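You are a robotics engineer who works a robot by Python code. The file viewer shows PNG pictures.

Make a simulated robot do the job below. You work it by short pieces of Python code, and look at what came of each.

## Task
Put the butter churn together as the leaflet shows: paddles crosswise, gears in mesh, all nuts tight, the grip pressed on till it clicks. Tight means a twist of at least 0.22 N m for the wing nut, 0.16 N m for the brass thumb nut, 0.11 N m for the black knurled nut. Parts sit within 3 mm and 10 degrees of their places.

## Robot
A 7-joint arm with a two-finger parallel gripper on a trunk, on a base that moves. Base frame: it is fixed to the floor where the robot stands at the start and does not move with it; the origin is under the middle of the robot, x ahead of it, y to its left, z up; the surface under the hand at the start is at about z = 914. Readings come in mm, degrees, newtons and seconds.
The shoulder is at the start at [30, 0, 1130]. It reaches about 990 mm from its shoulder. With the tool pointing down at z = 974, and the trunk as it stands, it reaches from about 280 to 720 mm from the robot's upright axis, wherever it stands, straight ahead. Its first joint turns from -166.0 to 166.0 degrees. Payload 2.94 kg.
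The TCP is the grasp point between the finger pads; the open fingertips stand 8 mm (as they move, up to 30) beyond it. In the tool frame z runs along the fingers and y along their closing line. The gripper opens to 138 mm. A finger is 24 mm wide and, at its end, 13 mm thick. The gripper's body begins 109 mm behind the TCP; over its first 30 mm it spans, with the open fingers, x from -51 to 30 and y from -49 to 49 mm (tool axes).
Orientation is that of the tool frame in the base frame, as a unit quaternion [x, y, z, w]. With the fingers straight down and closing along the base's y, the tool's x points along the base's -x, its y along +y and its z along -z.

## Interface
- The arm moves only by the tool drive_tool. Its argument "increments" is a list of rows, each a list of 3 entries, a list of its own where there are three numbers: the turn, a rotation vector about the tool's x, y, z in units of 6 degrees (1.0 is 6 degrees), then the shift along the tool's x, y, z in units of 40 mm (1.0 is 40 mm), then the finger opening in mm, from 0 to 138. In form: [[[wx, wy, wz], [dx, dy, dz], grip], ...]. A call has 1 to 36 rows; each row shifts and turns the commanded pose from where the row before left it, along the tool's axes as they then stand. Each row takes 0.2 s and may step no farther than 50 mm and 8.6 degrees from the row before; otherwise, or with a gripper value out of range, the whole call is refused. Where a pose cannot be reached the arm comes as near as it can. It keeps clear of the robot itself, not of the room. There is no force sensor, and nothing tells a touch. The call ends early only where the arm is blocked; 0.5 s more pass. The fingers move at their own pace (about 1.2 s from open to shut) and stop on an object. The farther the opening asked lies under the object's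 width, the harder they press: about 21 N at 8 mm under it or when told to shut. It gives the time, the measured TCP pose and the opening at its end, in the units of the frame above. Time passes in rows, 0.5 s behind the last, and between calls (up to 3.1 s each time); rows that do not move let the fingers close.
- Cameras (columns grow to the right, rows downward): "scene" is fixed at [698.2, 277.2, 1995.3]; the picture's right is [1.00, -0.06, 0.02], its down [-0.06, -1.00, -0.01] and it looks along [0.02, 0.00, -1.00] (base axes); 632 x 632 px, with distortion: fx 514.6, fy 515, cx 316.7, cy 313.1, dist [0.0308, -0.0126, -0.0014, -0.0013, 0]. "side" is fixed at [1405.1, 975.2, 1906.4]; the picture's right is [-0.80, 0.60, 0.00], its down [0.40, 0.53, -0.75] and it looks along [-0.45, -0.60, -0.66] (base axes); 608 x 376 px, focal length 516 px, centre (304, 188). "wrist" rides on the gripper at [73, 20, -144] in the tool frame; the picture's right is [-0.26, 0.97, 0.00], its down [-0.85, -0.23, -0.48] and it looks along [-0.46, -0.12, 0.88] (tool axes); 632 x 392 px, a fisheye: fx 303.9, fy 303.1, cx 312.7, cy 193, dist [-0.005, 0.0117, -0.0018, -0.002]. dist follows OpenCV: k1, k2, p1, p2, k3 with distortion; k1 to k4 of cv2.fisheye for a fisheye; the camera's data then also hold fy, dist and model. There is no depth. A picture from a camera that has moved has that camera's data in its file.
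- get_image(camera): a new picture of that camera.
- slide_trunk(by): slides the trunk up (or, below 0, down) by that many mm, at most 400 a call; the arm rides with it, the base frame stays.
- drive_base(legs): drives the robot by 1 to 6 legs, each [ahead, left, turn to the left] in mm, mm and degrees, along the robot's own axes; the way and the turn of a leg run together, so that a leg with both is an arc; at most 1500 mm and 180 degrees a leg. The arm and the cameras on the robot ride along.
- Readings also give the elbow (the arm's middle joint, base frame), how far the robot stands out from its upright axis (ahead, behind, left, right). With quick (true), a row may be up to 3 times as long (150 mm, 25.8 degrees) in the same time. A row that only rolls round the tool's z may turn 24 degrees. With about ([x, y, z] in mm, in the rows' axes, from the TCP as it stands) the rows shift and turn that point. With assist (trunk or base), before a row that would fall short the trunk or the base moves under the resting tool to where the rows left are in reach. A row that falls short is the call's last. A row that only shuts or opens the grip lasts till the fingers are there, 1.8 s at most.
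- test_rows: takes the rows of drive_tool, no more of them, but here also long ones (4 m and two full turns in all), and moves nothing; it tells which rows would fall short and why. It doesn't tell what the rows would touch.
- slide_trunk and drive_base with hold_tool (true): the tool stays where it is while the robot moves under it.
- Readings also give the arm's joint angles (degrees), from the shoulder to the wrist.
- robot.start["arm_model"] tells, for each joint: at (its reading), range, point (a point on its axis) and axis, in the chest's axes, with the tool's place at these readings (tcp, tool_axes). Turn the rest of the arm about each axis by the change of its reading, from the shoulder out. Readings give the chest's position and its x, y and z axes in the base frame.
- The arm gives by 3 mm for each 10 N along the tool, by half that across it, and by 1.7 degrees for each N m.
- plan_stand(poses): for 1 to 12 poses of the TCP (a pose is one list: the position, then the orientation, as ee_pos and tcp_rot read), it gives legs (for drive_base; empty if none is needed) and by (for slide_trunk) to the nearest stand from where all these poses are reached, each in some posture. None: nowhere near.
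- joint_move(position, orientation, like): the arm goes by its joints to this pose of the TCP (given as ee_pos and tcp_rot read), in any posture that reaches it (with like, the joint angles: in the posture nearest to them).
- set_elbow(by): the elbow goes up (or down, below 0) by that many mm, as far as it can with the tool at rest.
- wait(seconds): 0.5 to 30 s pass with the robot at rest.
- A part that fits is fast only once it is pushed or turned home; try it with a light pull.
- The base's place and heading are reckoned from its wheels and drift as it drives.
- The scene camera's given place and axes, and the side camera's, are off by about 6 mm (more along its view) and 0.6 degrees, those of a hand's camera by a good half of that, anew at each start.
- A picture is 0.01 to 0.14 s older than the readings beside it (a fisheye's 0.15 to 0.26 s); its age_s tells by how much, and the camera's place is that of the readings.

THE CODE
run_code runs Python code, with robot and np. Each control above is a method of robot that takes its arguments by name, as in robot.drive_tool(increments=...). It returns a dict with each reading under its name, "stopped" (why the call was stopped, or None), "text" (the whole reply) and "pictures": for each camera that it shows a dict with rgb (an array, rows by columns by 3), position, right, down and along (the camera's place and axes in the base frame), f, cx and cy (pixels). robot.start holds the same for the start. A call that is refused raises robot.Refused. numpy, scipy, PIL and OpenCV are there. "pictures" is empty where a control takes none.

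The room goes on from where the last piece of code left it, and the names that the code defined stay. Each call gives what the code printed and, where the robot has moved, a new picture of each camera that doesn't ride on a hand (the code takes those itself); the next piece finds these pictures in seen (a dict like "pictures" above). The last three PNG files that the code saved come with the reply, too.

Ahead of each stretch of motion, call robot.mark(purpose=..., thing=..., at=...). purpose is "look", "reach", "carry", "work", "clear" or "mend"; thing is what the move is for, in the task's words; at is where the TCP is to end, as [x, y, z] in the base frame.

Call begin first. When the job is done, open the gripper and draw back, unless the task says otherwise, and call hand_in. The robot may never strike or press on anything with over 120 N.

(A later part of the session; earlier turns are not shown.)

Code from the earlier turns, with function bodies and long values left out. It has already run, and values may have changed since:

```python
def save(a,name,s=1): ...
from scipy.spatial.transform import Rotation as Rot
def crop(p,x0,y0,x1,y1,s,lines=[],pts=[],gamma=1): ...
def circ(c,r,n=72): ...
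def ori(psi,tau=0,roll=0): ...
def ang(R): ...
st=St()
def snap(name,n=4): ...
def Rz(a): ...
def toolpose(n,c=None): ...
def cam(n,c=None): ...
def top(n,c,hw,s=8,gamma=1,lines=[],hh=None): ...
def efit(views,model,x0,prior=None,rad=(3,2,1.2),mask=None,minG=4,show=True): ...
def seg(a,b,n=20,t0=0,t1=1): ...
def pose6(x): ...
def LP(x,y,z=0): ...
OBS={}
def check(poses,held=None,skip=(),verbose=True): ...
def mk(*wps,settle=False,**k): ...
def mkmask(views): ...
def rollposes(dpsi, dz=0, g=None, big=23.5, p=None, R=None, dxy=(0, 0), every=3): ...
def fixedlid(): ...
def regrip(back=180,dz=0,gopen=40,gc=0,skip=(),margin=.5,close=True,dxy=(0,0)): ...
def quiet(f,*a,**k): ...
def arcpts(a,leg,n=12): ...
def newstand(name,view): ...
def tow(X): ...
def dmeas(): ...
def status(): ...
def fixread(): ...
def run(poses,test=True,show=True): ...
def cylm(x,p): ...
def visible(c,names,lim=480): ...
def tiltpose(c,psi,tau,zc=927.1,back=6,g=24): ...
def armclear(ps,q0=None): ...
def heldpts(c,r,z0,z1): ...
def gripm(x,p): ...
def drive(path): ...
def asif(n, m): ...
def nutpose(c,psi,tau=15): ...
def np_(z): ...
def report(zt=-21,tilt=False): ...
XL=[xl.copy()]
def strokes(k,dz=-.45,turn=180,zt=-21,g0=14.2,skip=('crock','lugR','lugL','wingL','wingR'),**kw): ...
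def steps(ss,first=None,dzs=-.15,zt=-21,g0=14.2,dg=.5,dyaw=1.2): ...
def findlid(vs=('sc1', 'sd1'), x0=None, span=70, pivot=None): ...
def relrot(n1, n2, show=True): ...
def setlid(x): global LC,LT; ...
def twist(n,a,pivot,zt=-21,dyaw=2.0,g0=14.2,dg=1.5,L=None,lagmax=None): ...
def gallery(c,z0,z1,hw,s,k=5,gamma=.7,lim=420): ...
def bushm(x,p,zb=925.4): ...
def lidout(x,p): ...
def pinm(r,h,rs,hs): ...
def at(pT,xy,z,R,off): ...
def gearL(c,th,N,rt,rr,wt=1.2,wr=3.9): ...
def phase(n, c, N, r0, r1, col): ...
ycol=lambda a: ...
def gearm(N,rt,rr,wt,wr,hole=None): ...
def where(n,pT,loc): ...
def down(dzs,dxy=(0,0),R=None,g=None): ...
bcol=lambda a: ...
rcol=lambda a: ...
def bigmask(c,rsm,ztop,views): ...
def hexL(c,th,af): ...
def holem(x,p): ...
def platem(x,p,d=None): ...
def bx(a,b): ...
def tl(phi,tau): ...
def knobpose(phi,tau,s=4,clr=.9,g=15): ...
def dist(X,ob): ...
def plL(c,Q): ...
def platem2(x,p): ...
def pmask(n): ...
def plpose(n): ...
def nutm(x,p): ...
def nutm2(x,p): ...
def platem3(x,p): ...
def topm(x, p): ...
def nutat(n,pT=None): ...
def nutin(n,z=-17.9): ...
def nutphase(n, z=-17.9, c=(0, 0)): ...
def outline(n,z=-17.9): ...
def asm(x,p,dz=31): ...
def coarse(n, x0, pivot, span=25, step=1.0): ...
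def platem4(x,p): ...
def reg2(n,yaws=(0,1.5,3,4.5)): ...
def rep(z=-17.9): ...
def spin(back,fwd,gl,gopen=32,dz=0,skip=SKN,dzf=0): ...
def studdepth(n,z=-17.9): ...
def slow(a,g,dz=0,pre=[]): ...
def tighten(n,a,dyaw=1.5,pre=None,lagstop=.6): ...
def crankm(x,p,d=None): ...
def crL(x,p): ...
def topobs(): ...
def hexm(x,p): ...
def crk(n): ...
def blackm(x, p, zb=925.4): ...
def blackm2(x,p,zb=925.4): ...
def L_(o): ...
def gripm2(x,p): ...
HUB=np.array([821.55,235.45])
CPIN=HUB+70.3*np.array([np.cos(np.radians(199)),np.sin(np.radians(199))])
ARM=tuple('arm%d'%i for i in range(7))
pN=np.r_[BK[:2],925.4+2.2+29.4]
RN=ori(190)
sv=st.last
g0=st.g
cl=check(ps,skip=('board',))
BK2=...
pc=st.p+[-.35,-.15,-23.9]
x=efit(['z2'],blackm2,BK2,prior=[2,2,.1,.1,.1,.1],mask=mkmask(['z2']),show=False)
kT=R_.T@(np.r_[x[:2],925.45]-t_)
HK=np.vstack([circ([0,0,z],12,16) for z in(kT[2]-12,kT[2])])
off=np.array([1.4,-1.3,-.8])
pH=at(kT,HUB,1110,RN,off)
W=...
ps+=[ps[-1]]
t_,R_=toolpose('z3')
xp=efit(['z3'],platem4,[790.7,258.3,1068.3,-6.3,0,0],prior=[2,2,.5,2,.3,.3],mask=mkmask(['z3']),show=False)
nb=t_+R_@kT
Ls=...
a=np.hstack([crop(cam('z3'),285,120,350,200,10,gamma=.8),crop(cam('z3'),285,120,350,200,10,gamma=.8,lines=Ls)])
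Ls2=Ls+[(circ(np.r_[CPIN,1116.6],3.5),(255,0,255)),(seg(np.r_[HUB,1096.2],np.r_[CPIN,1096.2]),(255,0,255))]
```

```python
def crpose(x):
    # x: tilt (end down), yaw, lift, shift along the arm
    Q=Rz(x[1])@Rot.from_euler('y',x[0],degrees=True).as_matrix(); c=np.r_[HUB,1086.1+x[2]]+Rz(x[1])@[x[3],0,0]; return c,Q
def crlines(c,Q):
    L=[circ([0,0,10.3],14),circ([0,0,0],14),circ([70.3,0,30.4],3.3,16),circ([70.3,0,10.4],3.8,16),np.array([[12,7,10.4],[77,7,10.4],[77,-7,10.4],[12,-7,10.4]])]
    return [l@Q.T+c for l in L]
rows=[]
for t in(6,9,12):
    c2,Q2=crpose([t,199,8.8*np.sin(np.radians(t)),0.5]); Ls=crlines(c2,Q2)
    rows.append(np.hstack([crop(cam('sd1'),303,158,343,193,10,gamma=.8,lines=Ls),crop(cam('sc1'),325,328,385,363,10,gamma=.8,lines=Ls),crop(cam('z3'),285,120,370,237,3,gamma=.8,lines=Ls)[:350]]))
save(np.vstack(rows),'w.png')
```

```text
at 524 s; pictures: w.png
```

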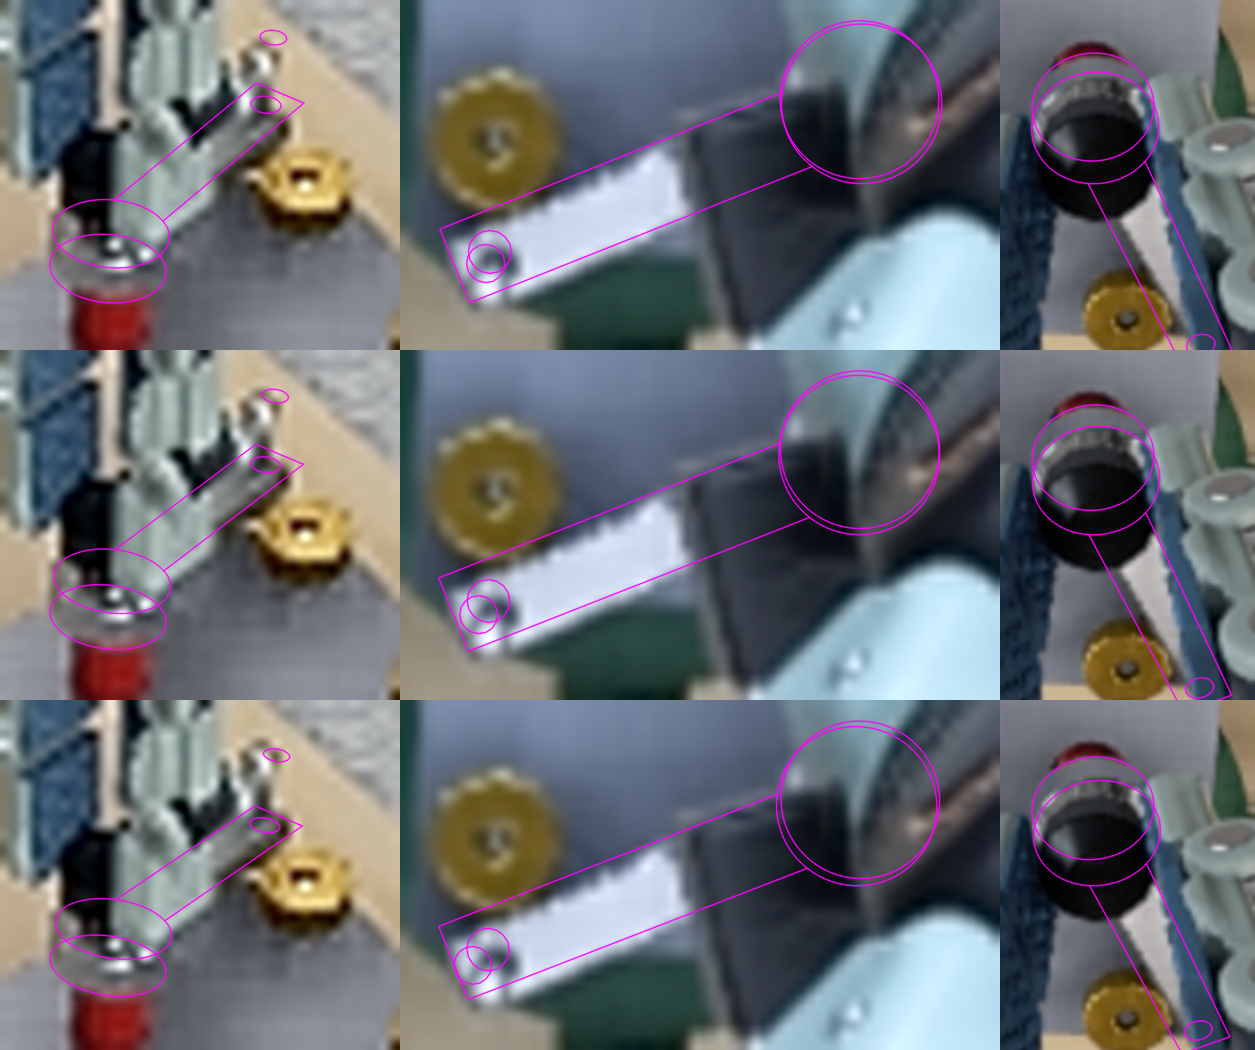

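```python
ims=[]; A=[]
for n,x0 in(('y1',[790.1,258.3,1068.3,-5.0]),('n60',[790.65,257.9,1067.8,-4.4]),('n67',[790.8,257.6,1068.2,-4.9]),('y6',[790.6,258.3,1068.3,-6.3]),('y7',[790.7,258.4,1068.3,-6.3]),('z3',[791.1,258.2,1068.3,-6.1])):
    xp=efit([n],platem4,x0[:2]+[1068.2,x0[3],0,0],prior=[2,2,.05,2,.05,.05],mask=mkmask([n]),show=False); c2,Q2=pose6(xp); s=c2+Q2@[32.9,-19.3,38.3]; print(n,xp[:4],s)
    if n!='z3': ims.append(top(n,s,8,20,gamma=.8,lines=[circ(s,2.2),circ(s-[0,0,10],4)]))
    if n=='z3': sZ=s
save(np.hstack(ims),'w.png')
print(efit(['z3'],nutm2,np.r_[LP(-30,-32,43.2),11.8,3.1],prior=[2,2,.1,.1,.2],show=False,mask=mkmask(['z3'])),efit(['y7'],nutm2,np.r_[LP(-30,32,43.2),11.8,3.1],prior=[2,2,.1,.1,.2],show=False,mask=mkmask(['y7'])),LP(-30,-32),LP(-30,32))
t_,R_=toolpose('z3'); kT2=np.array([-.2,.05,31.75]); print(t_+R_@kT2)
```

```text
y1 [ 790.16  258.27 1068.23   -5.02] [ 821.23  236.18 1106.54]
n60 [ 790.22  257.91 1068.11   -4.31] [ 821.6   236.18 1106.39]
n67 [ 790.76  257.57 1068.2    -4.85] [ 821.91  235.55 1106.49]
y6 [ 790.6   258.33 1068.2    -6.23] [ 821.21  235.58 1106.5 ]
y7 [ 790.63  258.48 1068.22   -6.39] [ 821.17  235.64 1106.53]
z3 [ 791.16  258.34 1068.21   -6.26] [ 821.76  235.57 1106.5 ]
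[ 755.7   231.06 1079.71   11.91    3.26] [ 764.65  294.81 1079.71   11.87    3.06] [ 756.93  230.95 1036.5 ] [ 765.4   294.39 1036.5 ]
[ 821.99  234.56 1110.72]
at 524 s; pictures: w.png
```

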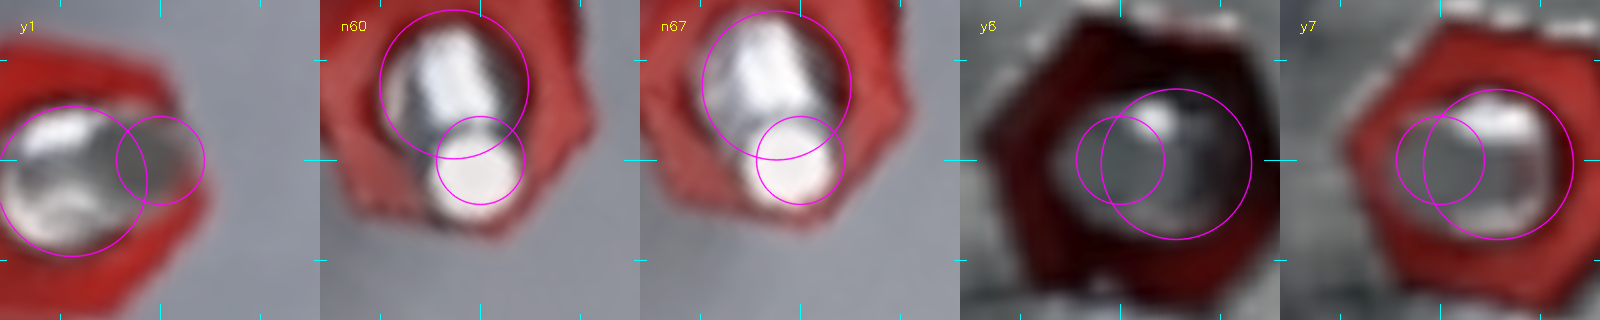

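```python
kT=np.array([-.3,.05,31.9]); STUD=np.array([821.4,235.35])
p=st.p+[-.45,.8,0]; run([(p-[0,0,d],st.R,0) for d in(1,3,5,7,7.5,7.5,7.5)])
def blk(n):
    snap(n); reg2(n,(0,)); t_,R_=toolpose(n); quiet(fixedlid); print('nut base',t_+R_@kT)
    print('plate',efit([n],platem4,[791.1,258.3,1068.2,-6.2,0,0],prior=[2,2,.05,2,.05,.05],mask=mkmask([n]),show=False)[:4])
    return np.hstack([crop(cam(n),285,120,370,237,5,gamma=.7)[:576],crop(cam('sd1'),298,157,348,205,12,gamma=.8)])
save(blk('z4'),'w.png')
```

```text
t 525.4 cmd [ 820.21  237.71 1135.78] [-170.   -0.    0.] | meas-cmd [ 0.88 -0.79 -0.78] [-0.23 -0.02  0.28] gap 23.0 q [38.9, 45.2, -4.4, 59.2, 3.2, 75.9, -146.1] up 3.0
z4 cam in cmd tool [  68.52   13.92 -143.42]
z4 matches (141, 0) true-cmd [ 1.01 -1.82 -0.53] [-0.06  0.09  0.35]
nut base [ 820.89  235.75 1103.35]
plate [ 791.31  258.41 1068.2    -6.26]
at 525 s; pictures: scene, side, w.png
```

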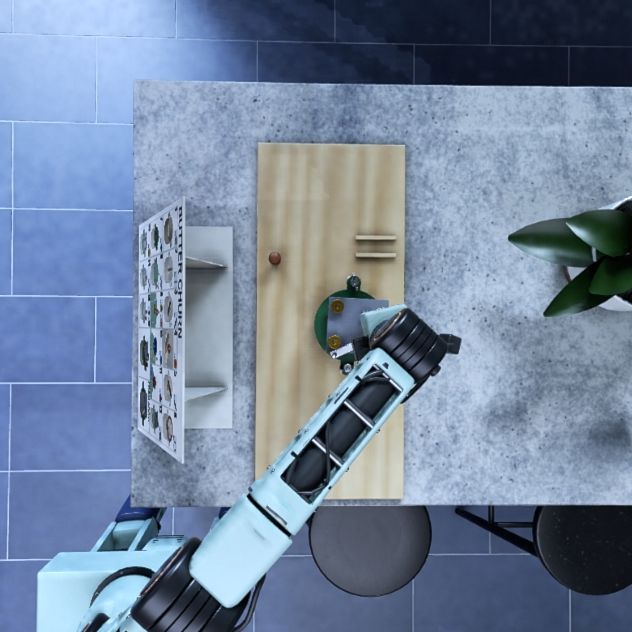

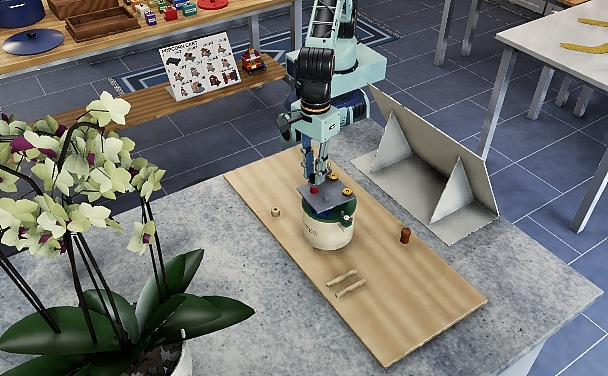

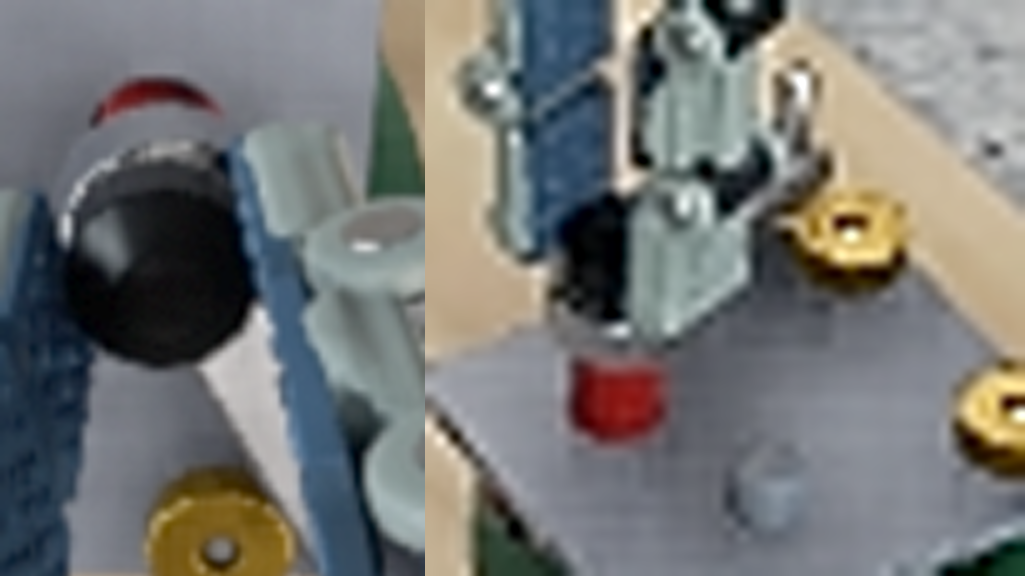

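```python
p=st.p+[.35,-.25,0]; run([(p-[0,0,d],st.R,0) for d in(1.5,3,4,4.5,4.5,4.5)])
save(blk('z5'),'w.png')
```

```text
t 526.7 cmd [ 820.56  237.46 1131.28] [-170.   -0.    0.] | meas-cmd [ 0.73 -0.24  2.32] [-0.23 -0.02  0.4 ] gap 23.0 q [38.9, 45.4, -4.3, 59.2, 3.2, 75.7, -146.2] up 3.0
z5 cam in cmd tool [  67.78   14.35 -146.22]
z5 matches (140, 0) true-cmd [ 0.59 -1.96  2.18] [-0.    0.09  0.4 ]
nut base [ 820.81  235.39 1101.55]
plate [ 791.41  258.35 1068.19   -6.24]
at 527 s; pictures: scene, side, w.png
```

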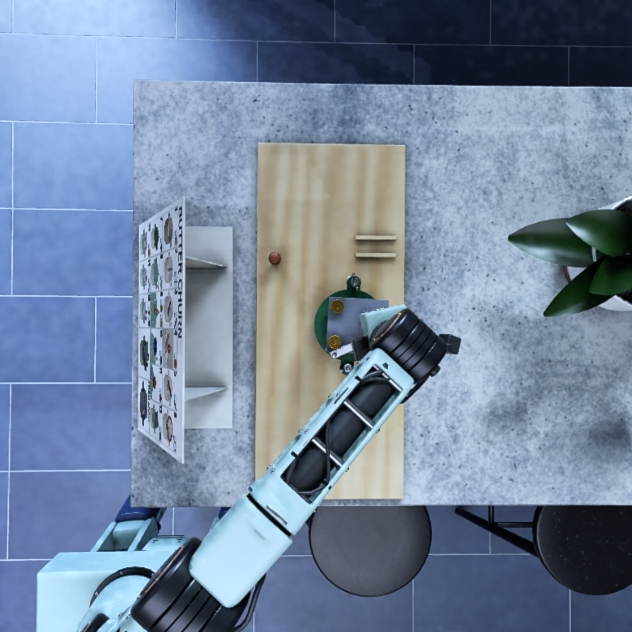

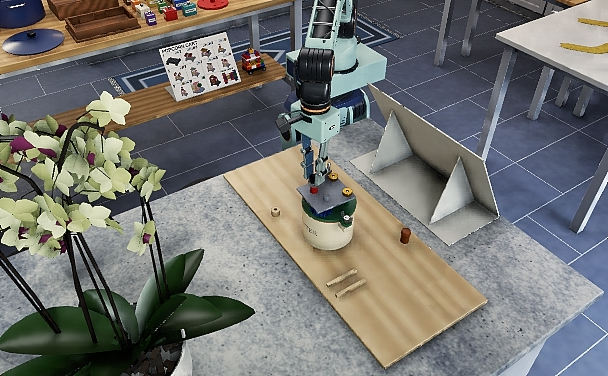

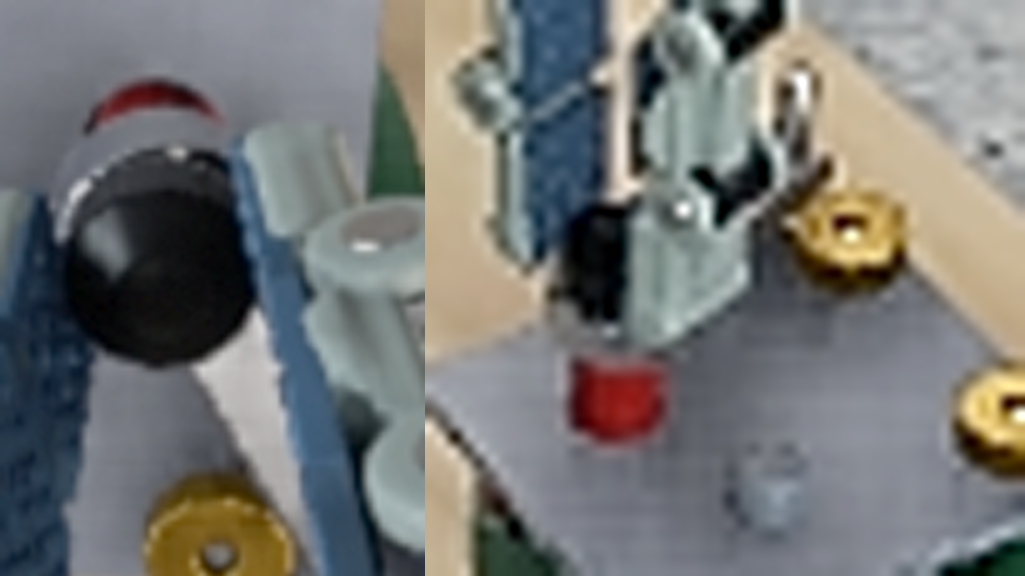

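```python
SKB=('board','tall','hubon','hexon','sleeve')+ARM
robot.mark(purpose='work',thing='black knurled nut',at=st.p.round(1).tolist())
b=rollposes(-292,0,0); e=rollposes(-8,0,0,p=b[-1][0],R=b[-1][1]); check(b+e,skip=SKB); run(b+e+e+e)
def blk(n,full=False):
    quiet(snap,n); reg2(n,(0,1.5)); t_,R_=toolpose(n); quiet(fixedlid); print('tcp',t_,'gap',st.last['finger_gap'],'lag',dmeas()[1])
    x=coarse(n,XL[0],STUD,30,1.); xp=efit([n],platem4,np.r_[x[:2],1068.2,x[3],0,0],prior=[2,2,.05,2,.05,.05],mask=mkmask([n]),show=False); print('plate',xp[:4])
    return np.hstack([crop(cam(n),190,40,450,232,3,gamma=.7)[:576],crop(cam('sd1'),298,157,348,205,12,gamma=.8),crop(cam('sc1'),320,315,384,379,9,gamma=.8)])
XL[0]=np.array([791,258.4,1036.5,-6.3,0,0])
save(blk('z6'),'w.png')
```

```text
clearance: knobon 23.1@7, cpin 30.5@3, nutR 33.0@14, plateon 34.4@1, pc3 34.4@1, pc2 35.6@11 of 14
t 530.0 cmd [ 820.56  237.46 1131.28] [-110.   -0.    0.] | meas-cmd [ 0.13 -0.34  2.02] [-0.04  0.25  0.28] gap 23.0 q [15.6, 56.6, -58.5, 59.2, 45.7, 84.9, 133.8] up 3.0
z6 matches (379, 0) true-cmd [ 0.6  -1.42  1.38] [-0.01  0.16  0.62]
tcp [ 821.15  236.04 1132.65] gap 23.0 lag [-0.04  0.25  0.28]
plate [ 790.93  258.64 1068.2    -6.41]
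at 530 s; pictures: scene, side, w.png
```

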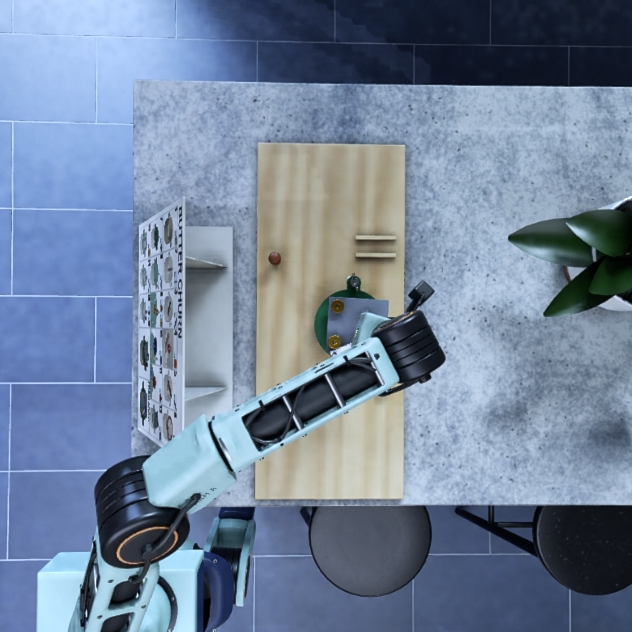

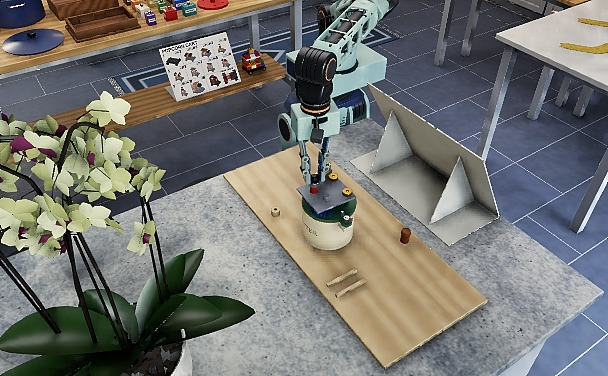

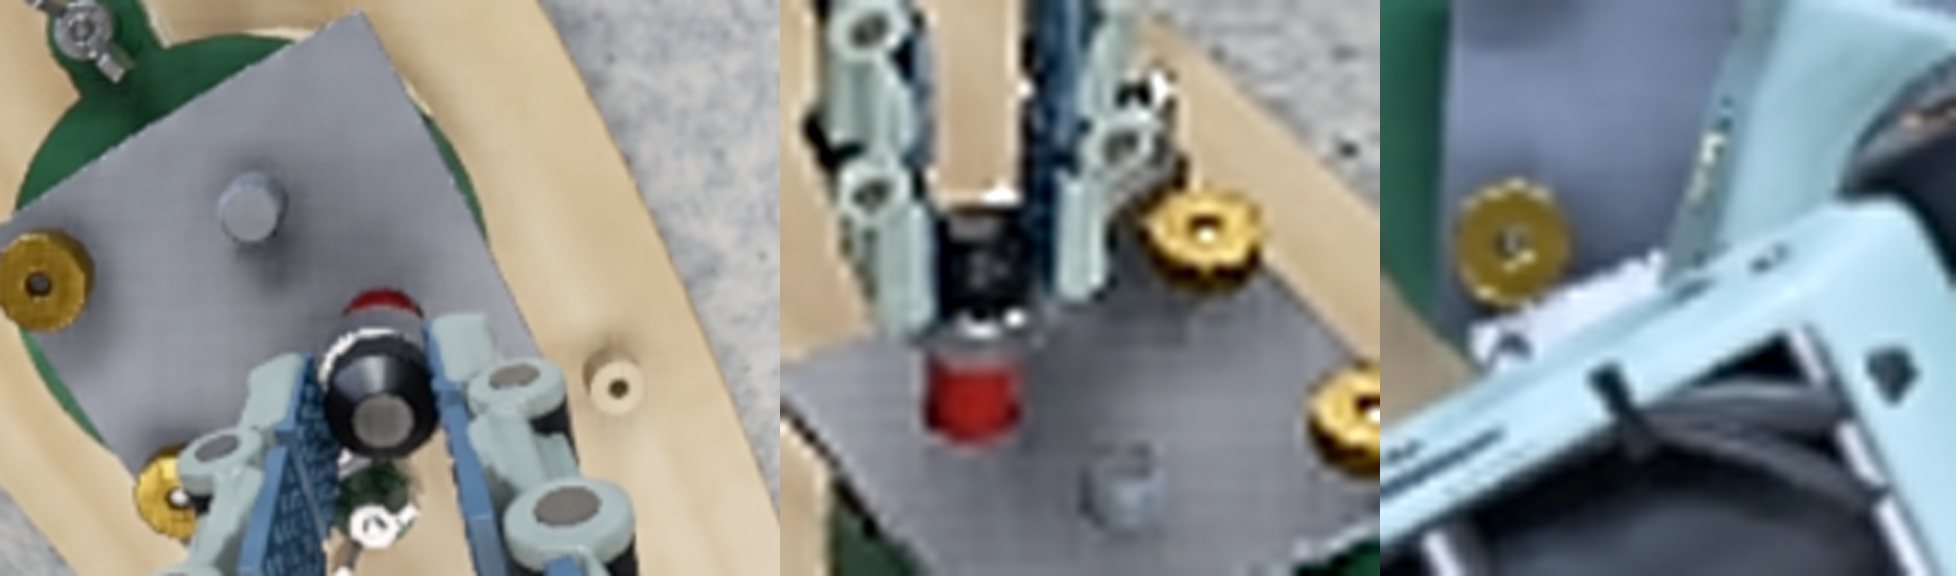

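```python
def capz(n):
    # height of the cap's top, from where it shows against the stud's axis (tied to the plate)
    x=coarse(n,XL[0],STUD,30,1.); xp=efit([n],platem4,np.r_[x[:2],1068.2,x[3],0,0],prior=[2,2,.05,2,.05,.05],mask=mkmask([n]),show=False); c2,Q2=pose6(xp); s=c2+Q2@[32.7,-19.6,0]
    p=cam(n); h=efit([n],lambda x,p:[circ([x[0],x[1],1114.5],x[2],32)],[s[0],s[1],5.6],prior=[2,2,.3],rad=(3,2,1.2),show=False)
    d=np.r_[h[:2],1114.5]-p['position']; t=((s[:2]-p['position'][:2])@d[:2])/(d[:2]@d[:2]); P=p['position']+t*d
    return np.round([P[2],np.linalg.norm(P[:2]-s[:2]),h[2]],2),xp[[0,1,3]]
print(capz('z6'))
NZ=[6]
def spinB(back,fwd,gl,dz=0):
    a=quiet(regrip,back=back,gopen=32,gc=gl,skip=SKB,dz=dz); b=rollposes(-(fwd-8),0,gl,p=a[-1][0],R=a[-1][1],every=9); e=rollposes(-8,0,gl,p=b[-1][0],R=b[-1][1])
    run(a+b+e+e+e,show=False); NZ[0]+=1; n='z%d'%NZ[0]; im=blk(n); print(n,capz(n),'j7',st.last['joint angles'][6]); return im
save(spinB(300,300,21.4,dz=.8),'w.png')
```

```text
(array([1117.08,    0.16,    5.48]), array([790.93, 258.64,  -6.41]))
z7 matches (381, 0) true-cmd [ 0.34 -1.97 -0.98] [-0.28  0.16  0.33]
tcp [ 820.9   235.49 1131.09] gap 23.6 lag [-0.23  0.12  0.28]
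plate [ 791.01  258.72 1068.21   -6.23]
z7 (array([1116.46,    0.27,    5.5 ]), array([791.01, 258.72,  -6.23])) j7 133.3
at 538 s; pictures: scene, side, w.png
```

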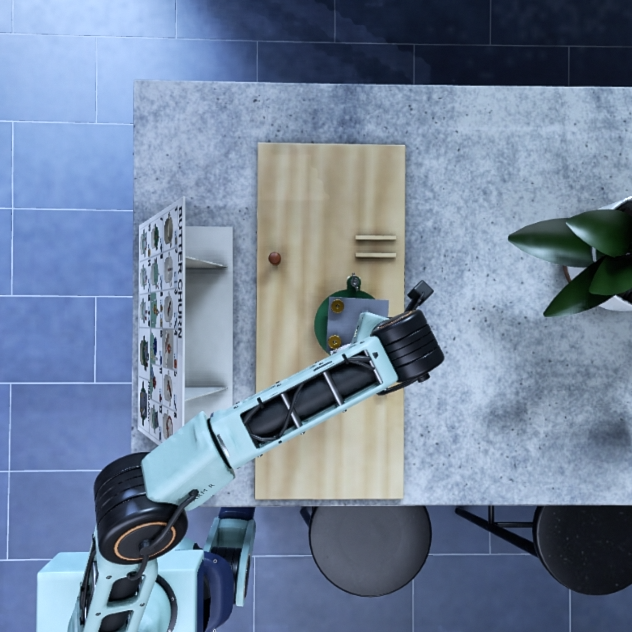

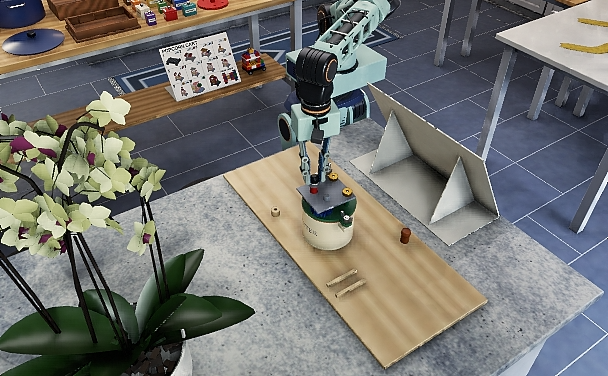

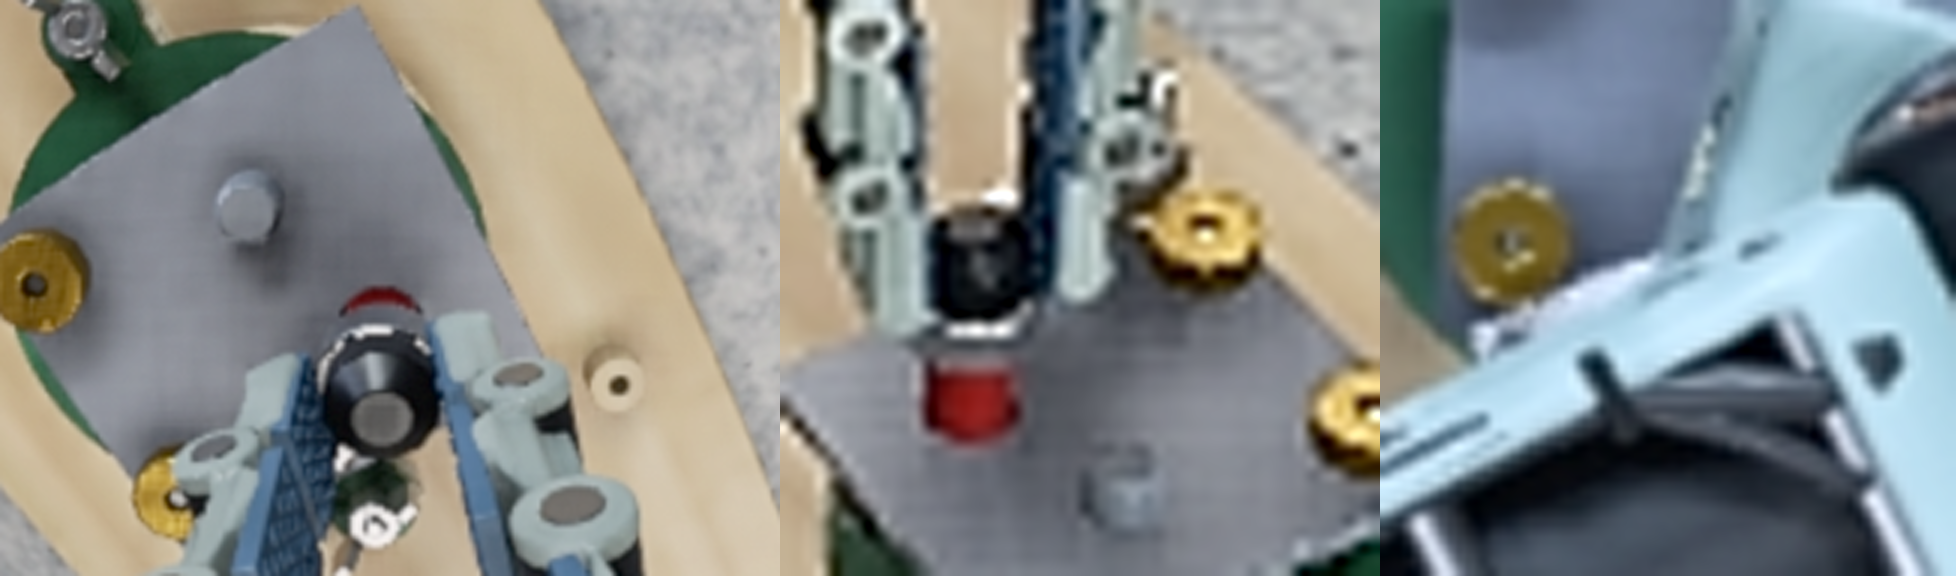

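```python
ims=[]; z0=1116.46
for k in range(2):
    ims.append(spinB(300,300,21.4,dz=-.6)); z=capz('z%d'%NZ[0])[0][0]
    if z0-z<.3: break
    z0=z
save(np.vstack(ims),'w2.png')
```

```text
z8 matches (382, 0) true-cmd [ 0.79 -1.9  -1.01] [-0.19  0.5   0.39]
tcp [ 821.35  235.56 1130.46] gap 23.6 lag [-0.3   0.63  0.12]
plate [ 791.17  258.76 1068.2    -6.16]
z8 (array([1115.57,    0.25,    5.47]), array([791.17, 258.76,  -6.16])) j7 133.8
z9 matches (380, 0) true-cmd [ 0.84 -1.88 -1.02] [-0.14  0.35  0.52]
tcp [ 821.4   235.58 1129.85] gap 23.6 lag [-0.13  0.19  0.44]
plate [ 791.3   258.79 1068.21   -6.1 ]
z9 (array([1114.8 ,    0.3 ,    5.44]), array([791.3 , 258.79,  -6.1 ])) j7 132.8
at 553 s; pictures: scene, side, w2.png
```

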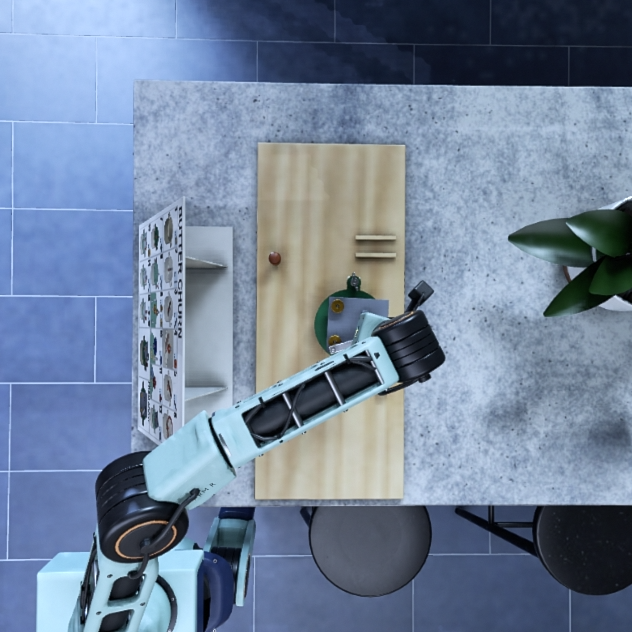

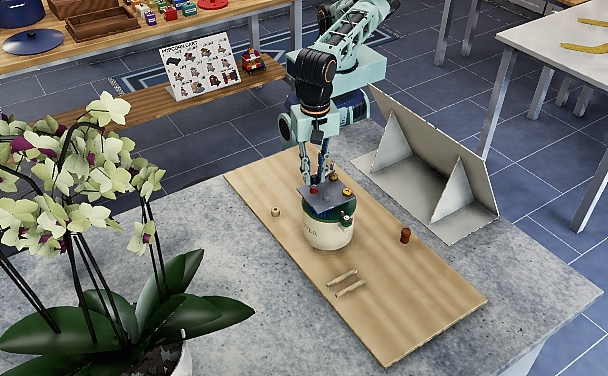

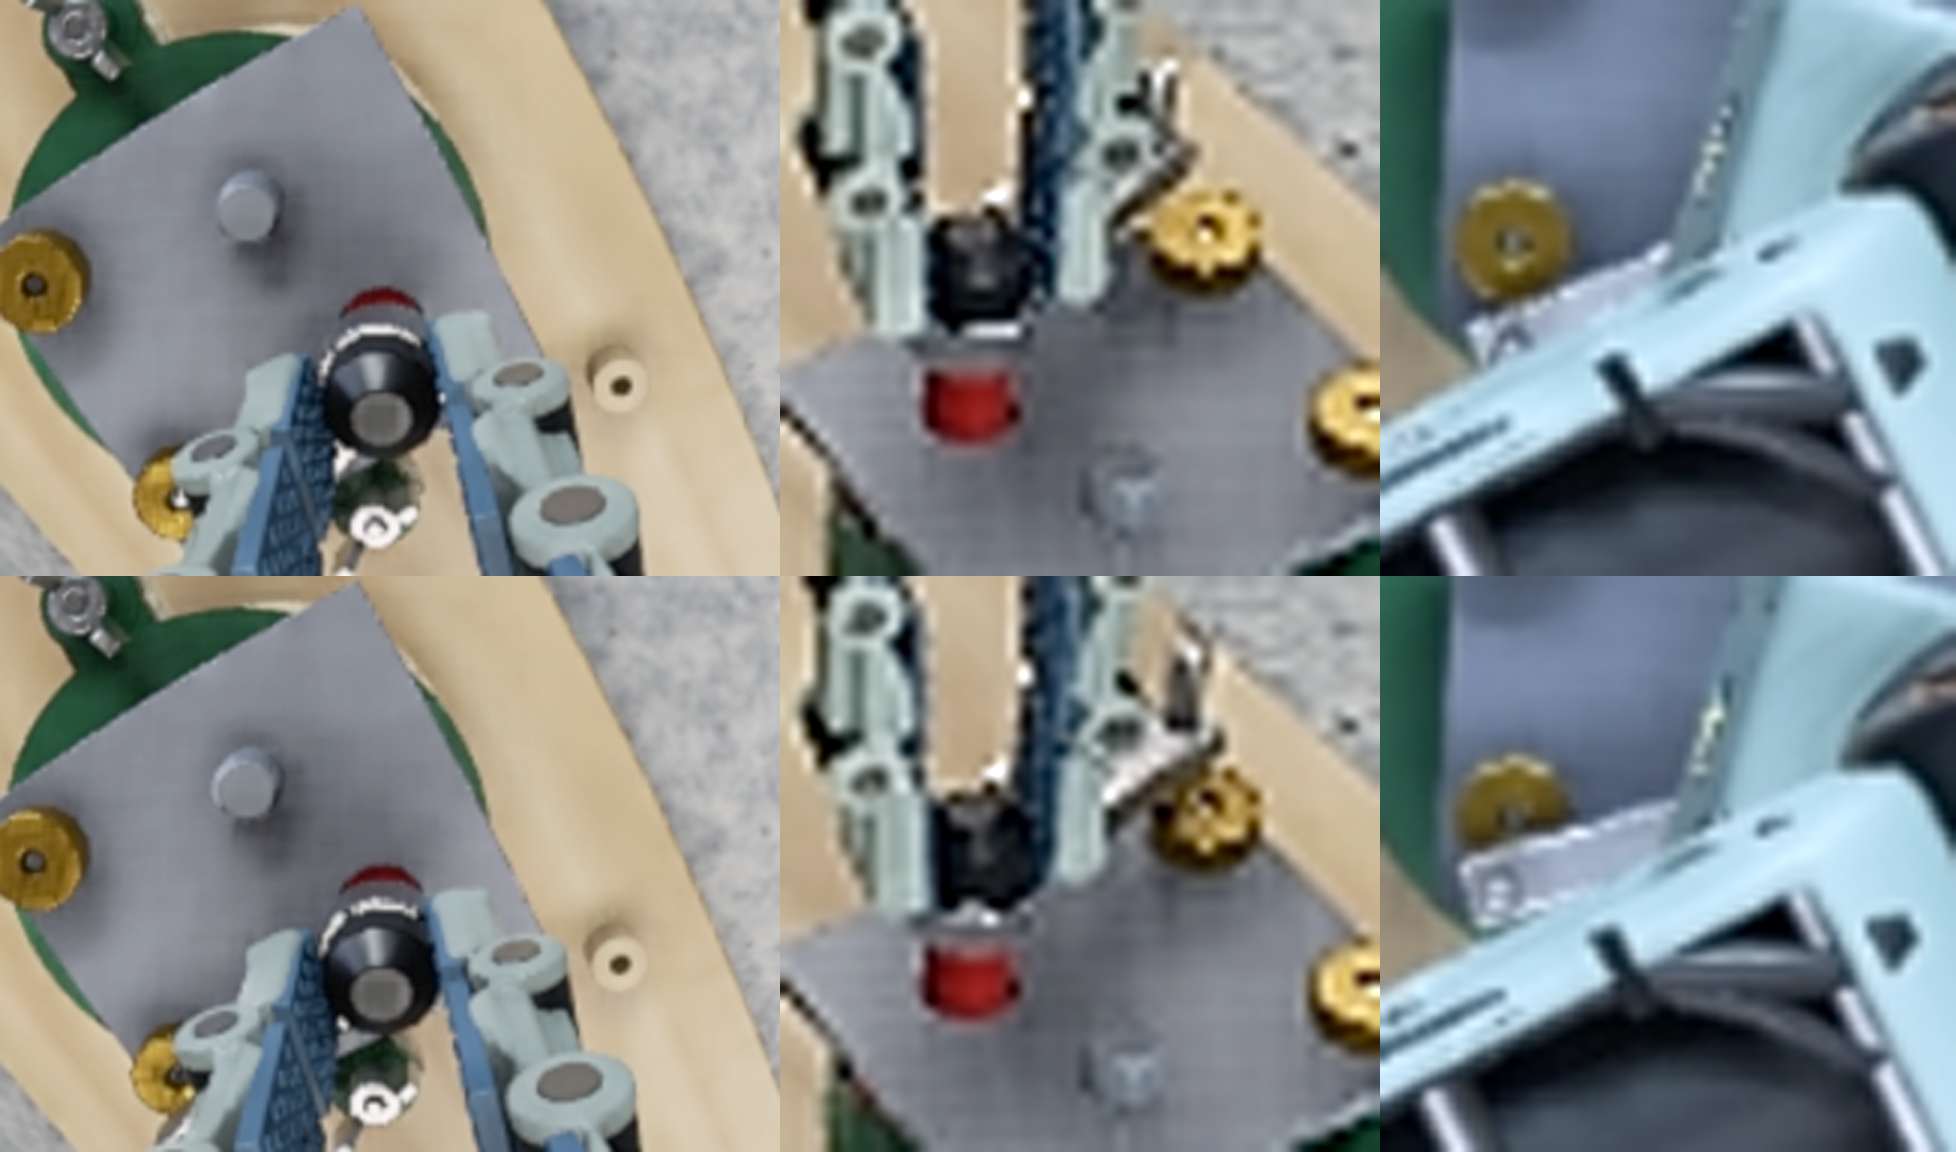

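```python
save(spinB(300,300,21.4,dz=-.6),'w.png')
```

```text
z10 matches (382, 0) true-cmd [ 1.26 -0.61 -0.62] [-0.06  0.25  0.68]
tcp [ 821.82  236.85 1129.66] gap 23.6 lag [-0.07  0.09  0.53]
plate [ 791.32  258.8  1068.21   -6.07]
z10 (array([1114.21,    0.25,    5.39]), array([791.32, 258.8 ,  -6.07])) j7 132.9
at 561 s; pictures: scene, side, w.png
```

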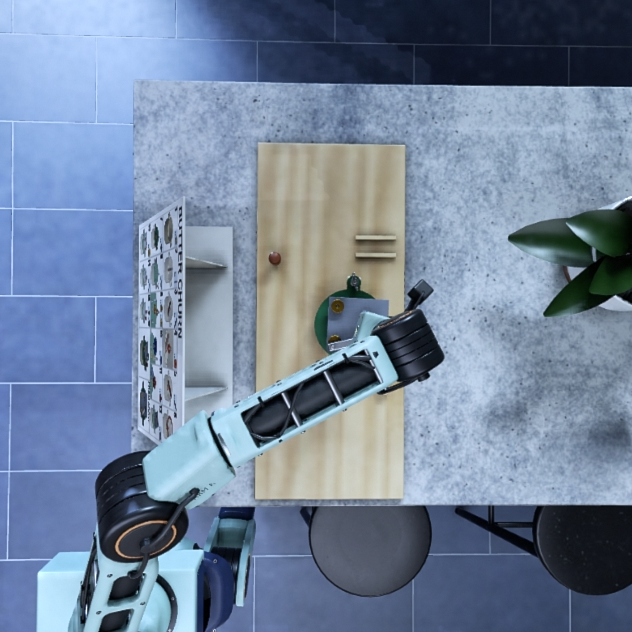

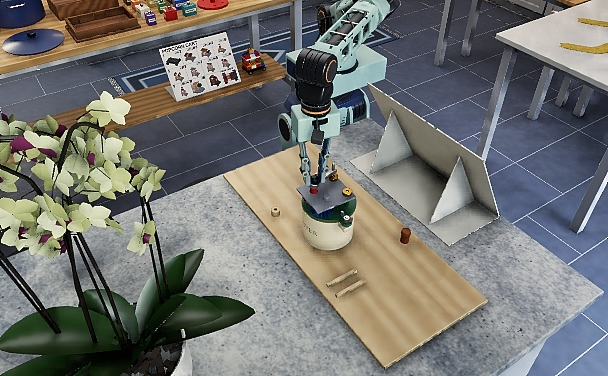

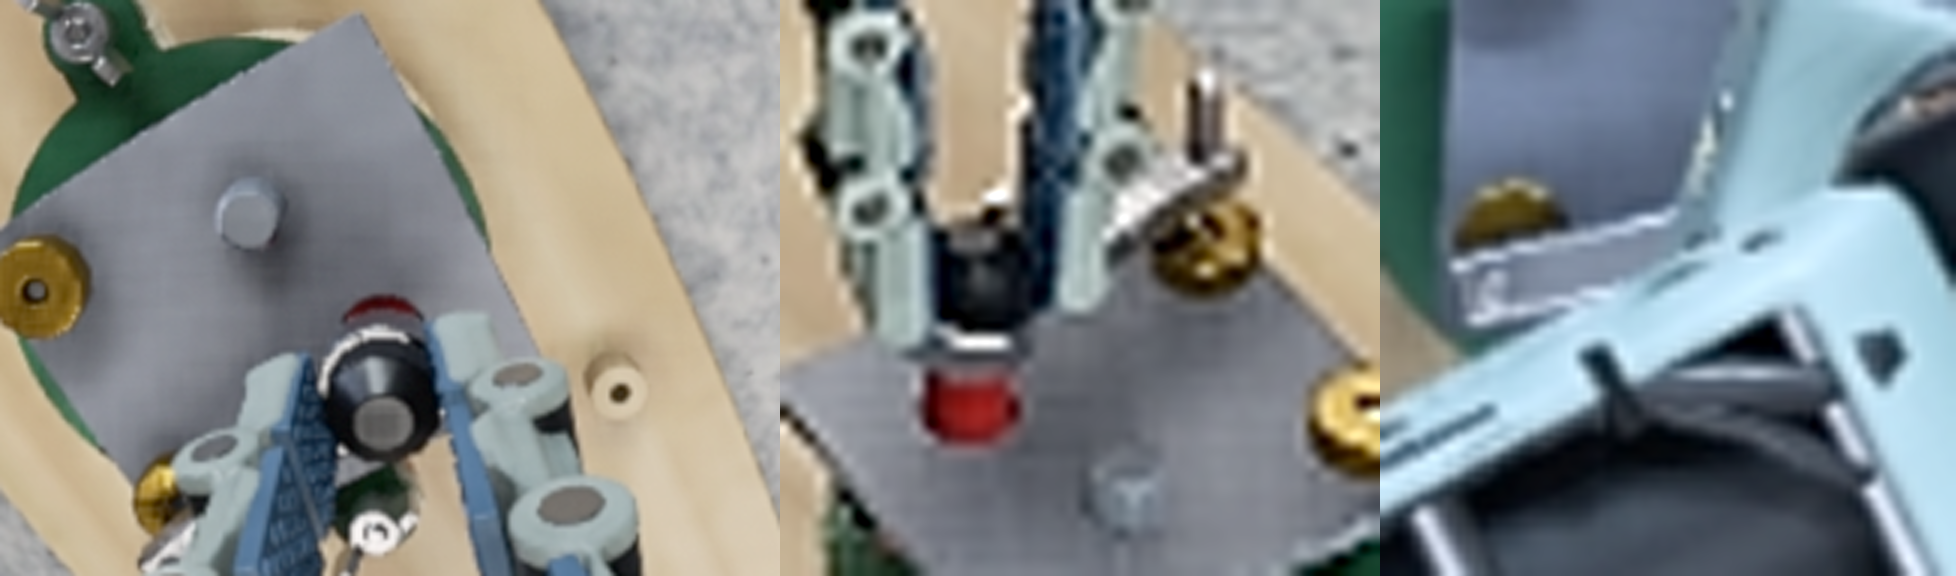

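```python
def stepB(a,pre=[]):
    p,R=st.p.copy(),st.R.copy(); n=max(int(np.ceil(a/7)),1)
    ps=[(p,R@Rot.from_rotvec([0,0,np.radians(a*k/n)]).as_matrix(),0) for k in range(1,n+1)]; run(pre+ps+[ps[-1]]*2,show=False)
    NZ[0]+=1; n='z%d'%NZ[0]; im=blk(n); cz,xp=capz(n); lag=(ang(toolpose(n)[1])[0]-ang(st.R)[0]+180)%360-180
    print(n,'psi %.0f'%ang(st.R)[0],cz,xp,'lag %.2f'%lag,'j7',st.last['joint angles'][6]); return im,lag,xp
ims=[]
for k in range(2):
    im,lag,xp=stepB(8,[(st.p.copy(),st.R.copy(),0)] if k==0 else []); ims.append(im)
    if lag>1.0 or xp[2]<-7.3: break
save(np.vstack(ims),'w2.png')
```

```text
z11 matches (377, 0) true-cmd [ 1.26 -0.7  -0.71] [-0.06  0.18  0.78]
tcp [ 821.81  236.76 1129.57] gap 23.6 lag [0.04 0.16 0.75]
plate [ 791.28  258.72 1068.21   -5.97]
z11 psi -118 [1114.34    0.23    5.36] [791.28 258.72  -5.97] lag 0.78 j7 140.5
z12 matches (367, 0) true-cmd [ 1.31 -0.79 -0.77] [-0.05  0.14  0.95]
tcp [ 821.86  236.67 1129.5 ] gap 23.6 lag [0.   0.   0.84]
plate [ 791.38  258.65 1068.2    -5.83]
z12 psi -126 [1114.78    0.27    5.36] [791.38 258.65  -5.83] lag 0.95 j7 148.0
at 563 s; pictures: scene, side, w2.png
```

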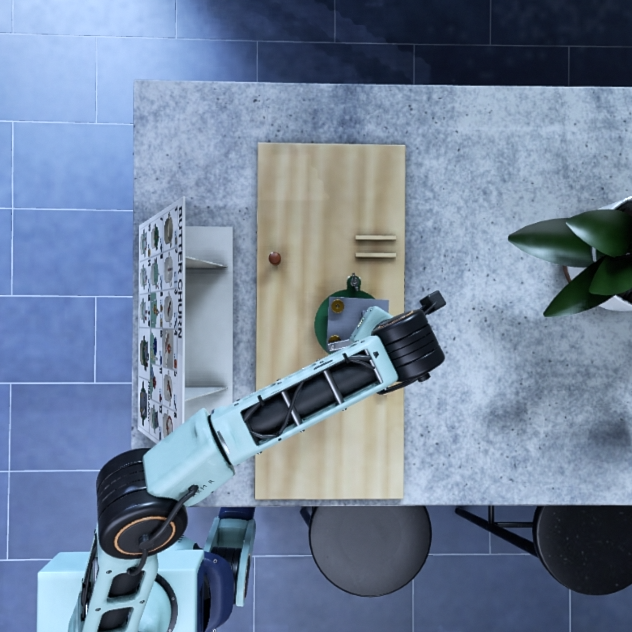

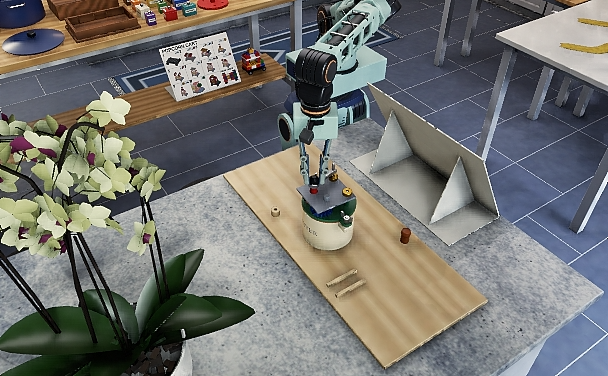

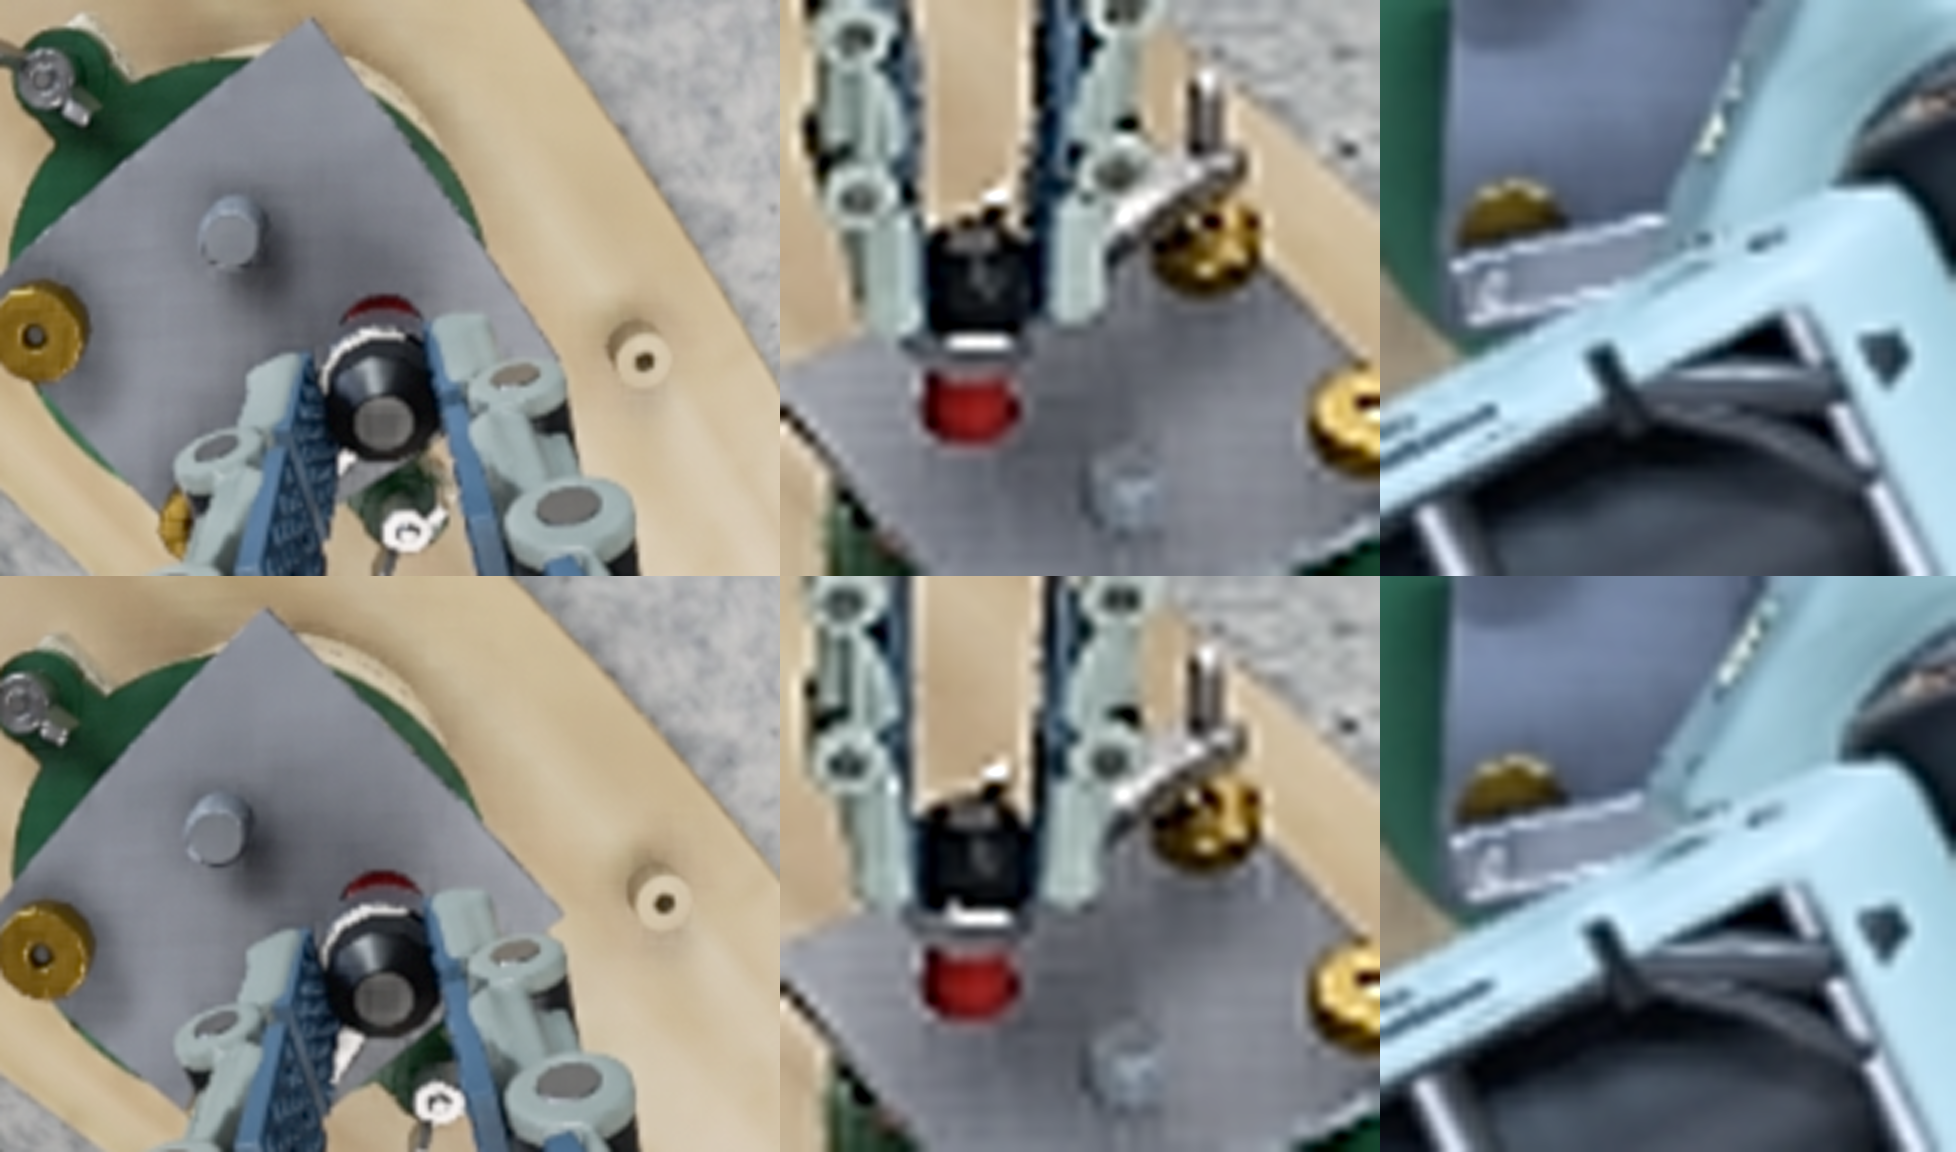

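```python
robot.mark(purpose='clear',thing='black knurled nut',at=(st.p+[0,0,28]).round(1).tolist())
run([(st.p.copy(),st.R.copy(),32)]*3,test=False)
im=blk('z13'); print(capz('z13'))
HUB=np.array([821.6,235.9]); rows=[]
for t in(0,3,6):
    c2,Q2=crpose([t,189,8.8*np.sin(np.radians(t)),0]); Ls=crlines(c2,Q2)
    rows.append(np.hstack([crop(cam('sd1'),303,156,343,191,10,gamma=.8,lines=Ls),crop(cam('sc1'),320,325,380,360,10,gamma=.8,lines=Ls),crop(cam('z13'),250,130,367,247,3,gamma=.8,lines=Ls)[:350]]))
save(np.vstack(rows),'w.png')
```

```text
t 564.2 cmd [ 820.56  237.46 1130.28] [-126.   -0.    0.] | meas-cmd [ 1.03  0.06 -0.98] [-0.05  0.1   0.69] gap 31.4 q [14.5, 58.3, -62.0, 59.3, 48.8, 85.8, 148.2] up 3.0
z13 matches (365, 0) true-cmd [ 1.37 -0.8  -0.73] [-0.06  0.12  0.59]
tcp [ 821.92  236.66 1129.55] gap 31.4 lag [-0.05  0.1   0.69]
plate [ 791.26  258.7  1068.21   -6.01]
(array([1114.46,    0.15,    5.36]), array([791.26, 258.7 ,  -6.01]))
at 564 s; pictures: scene, side, w.png
```

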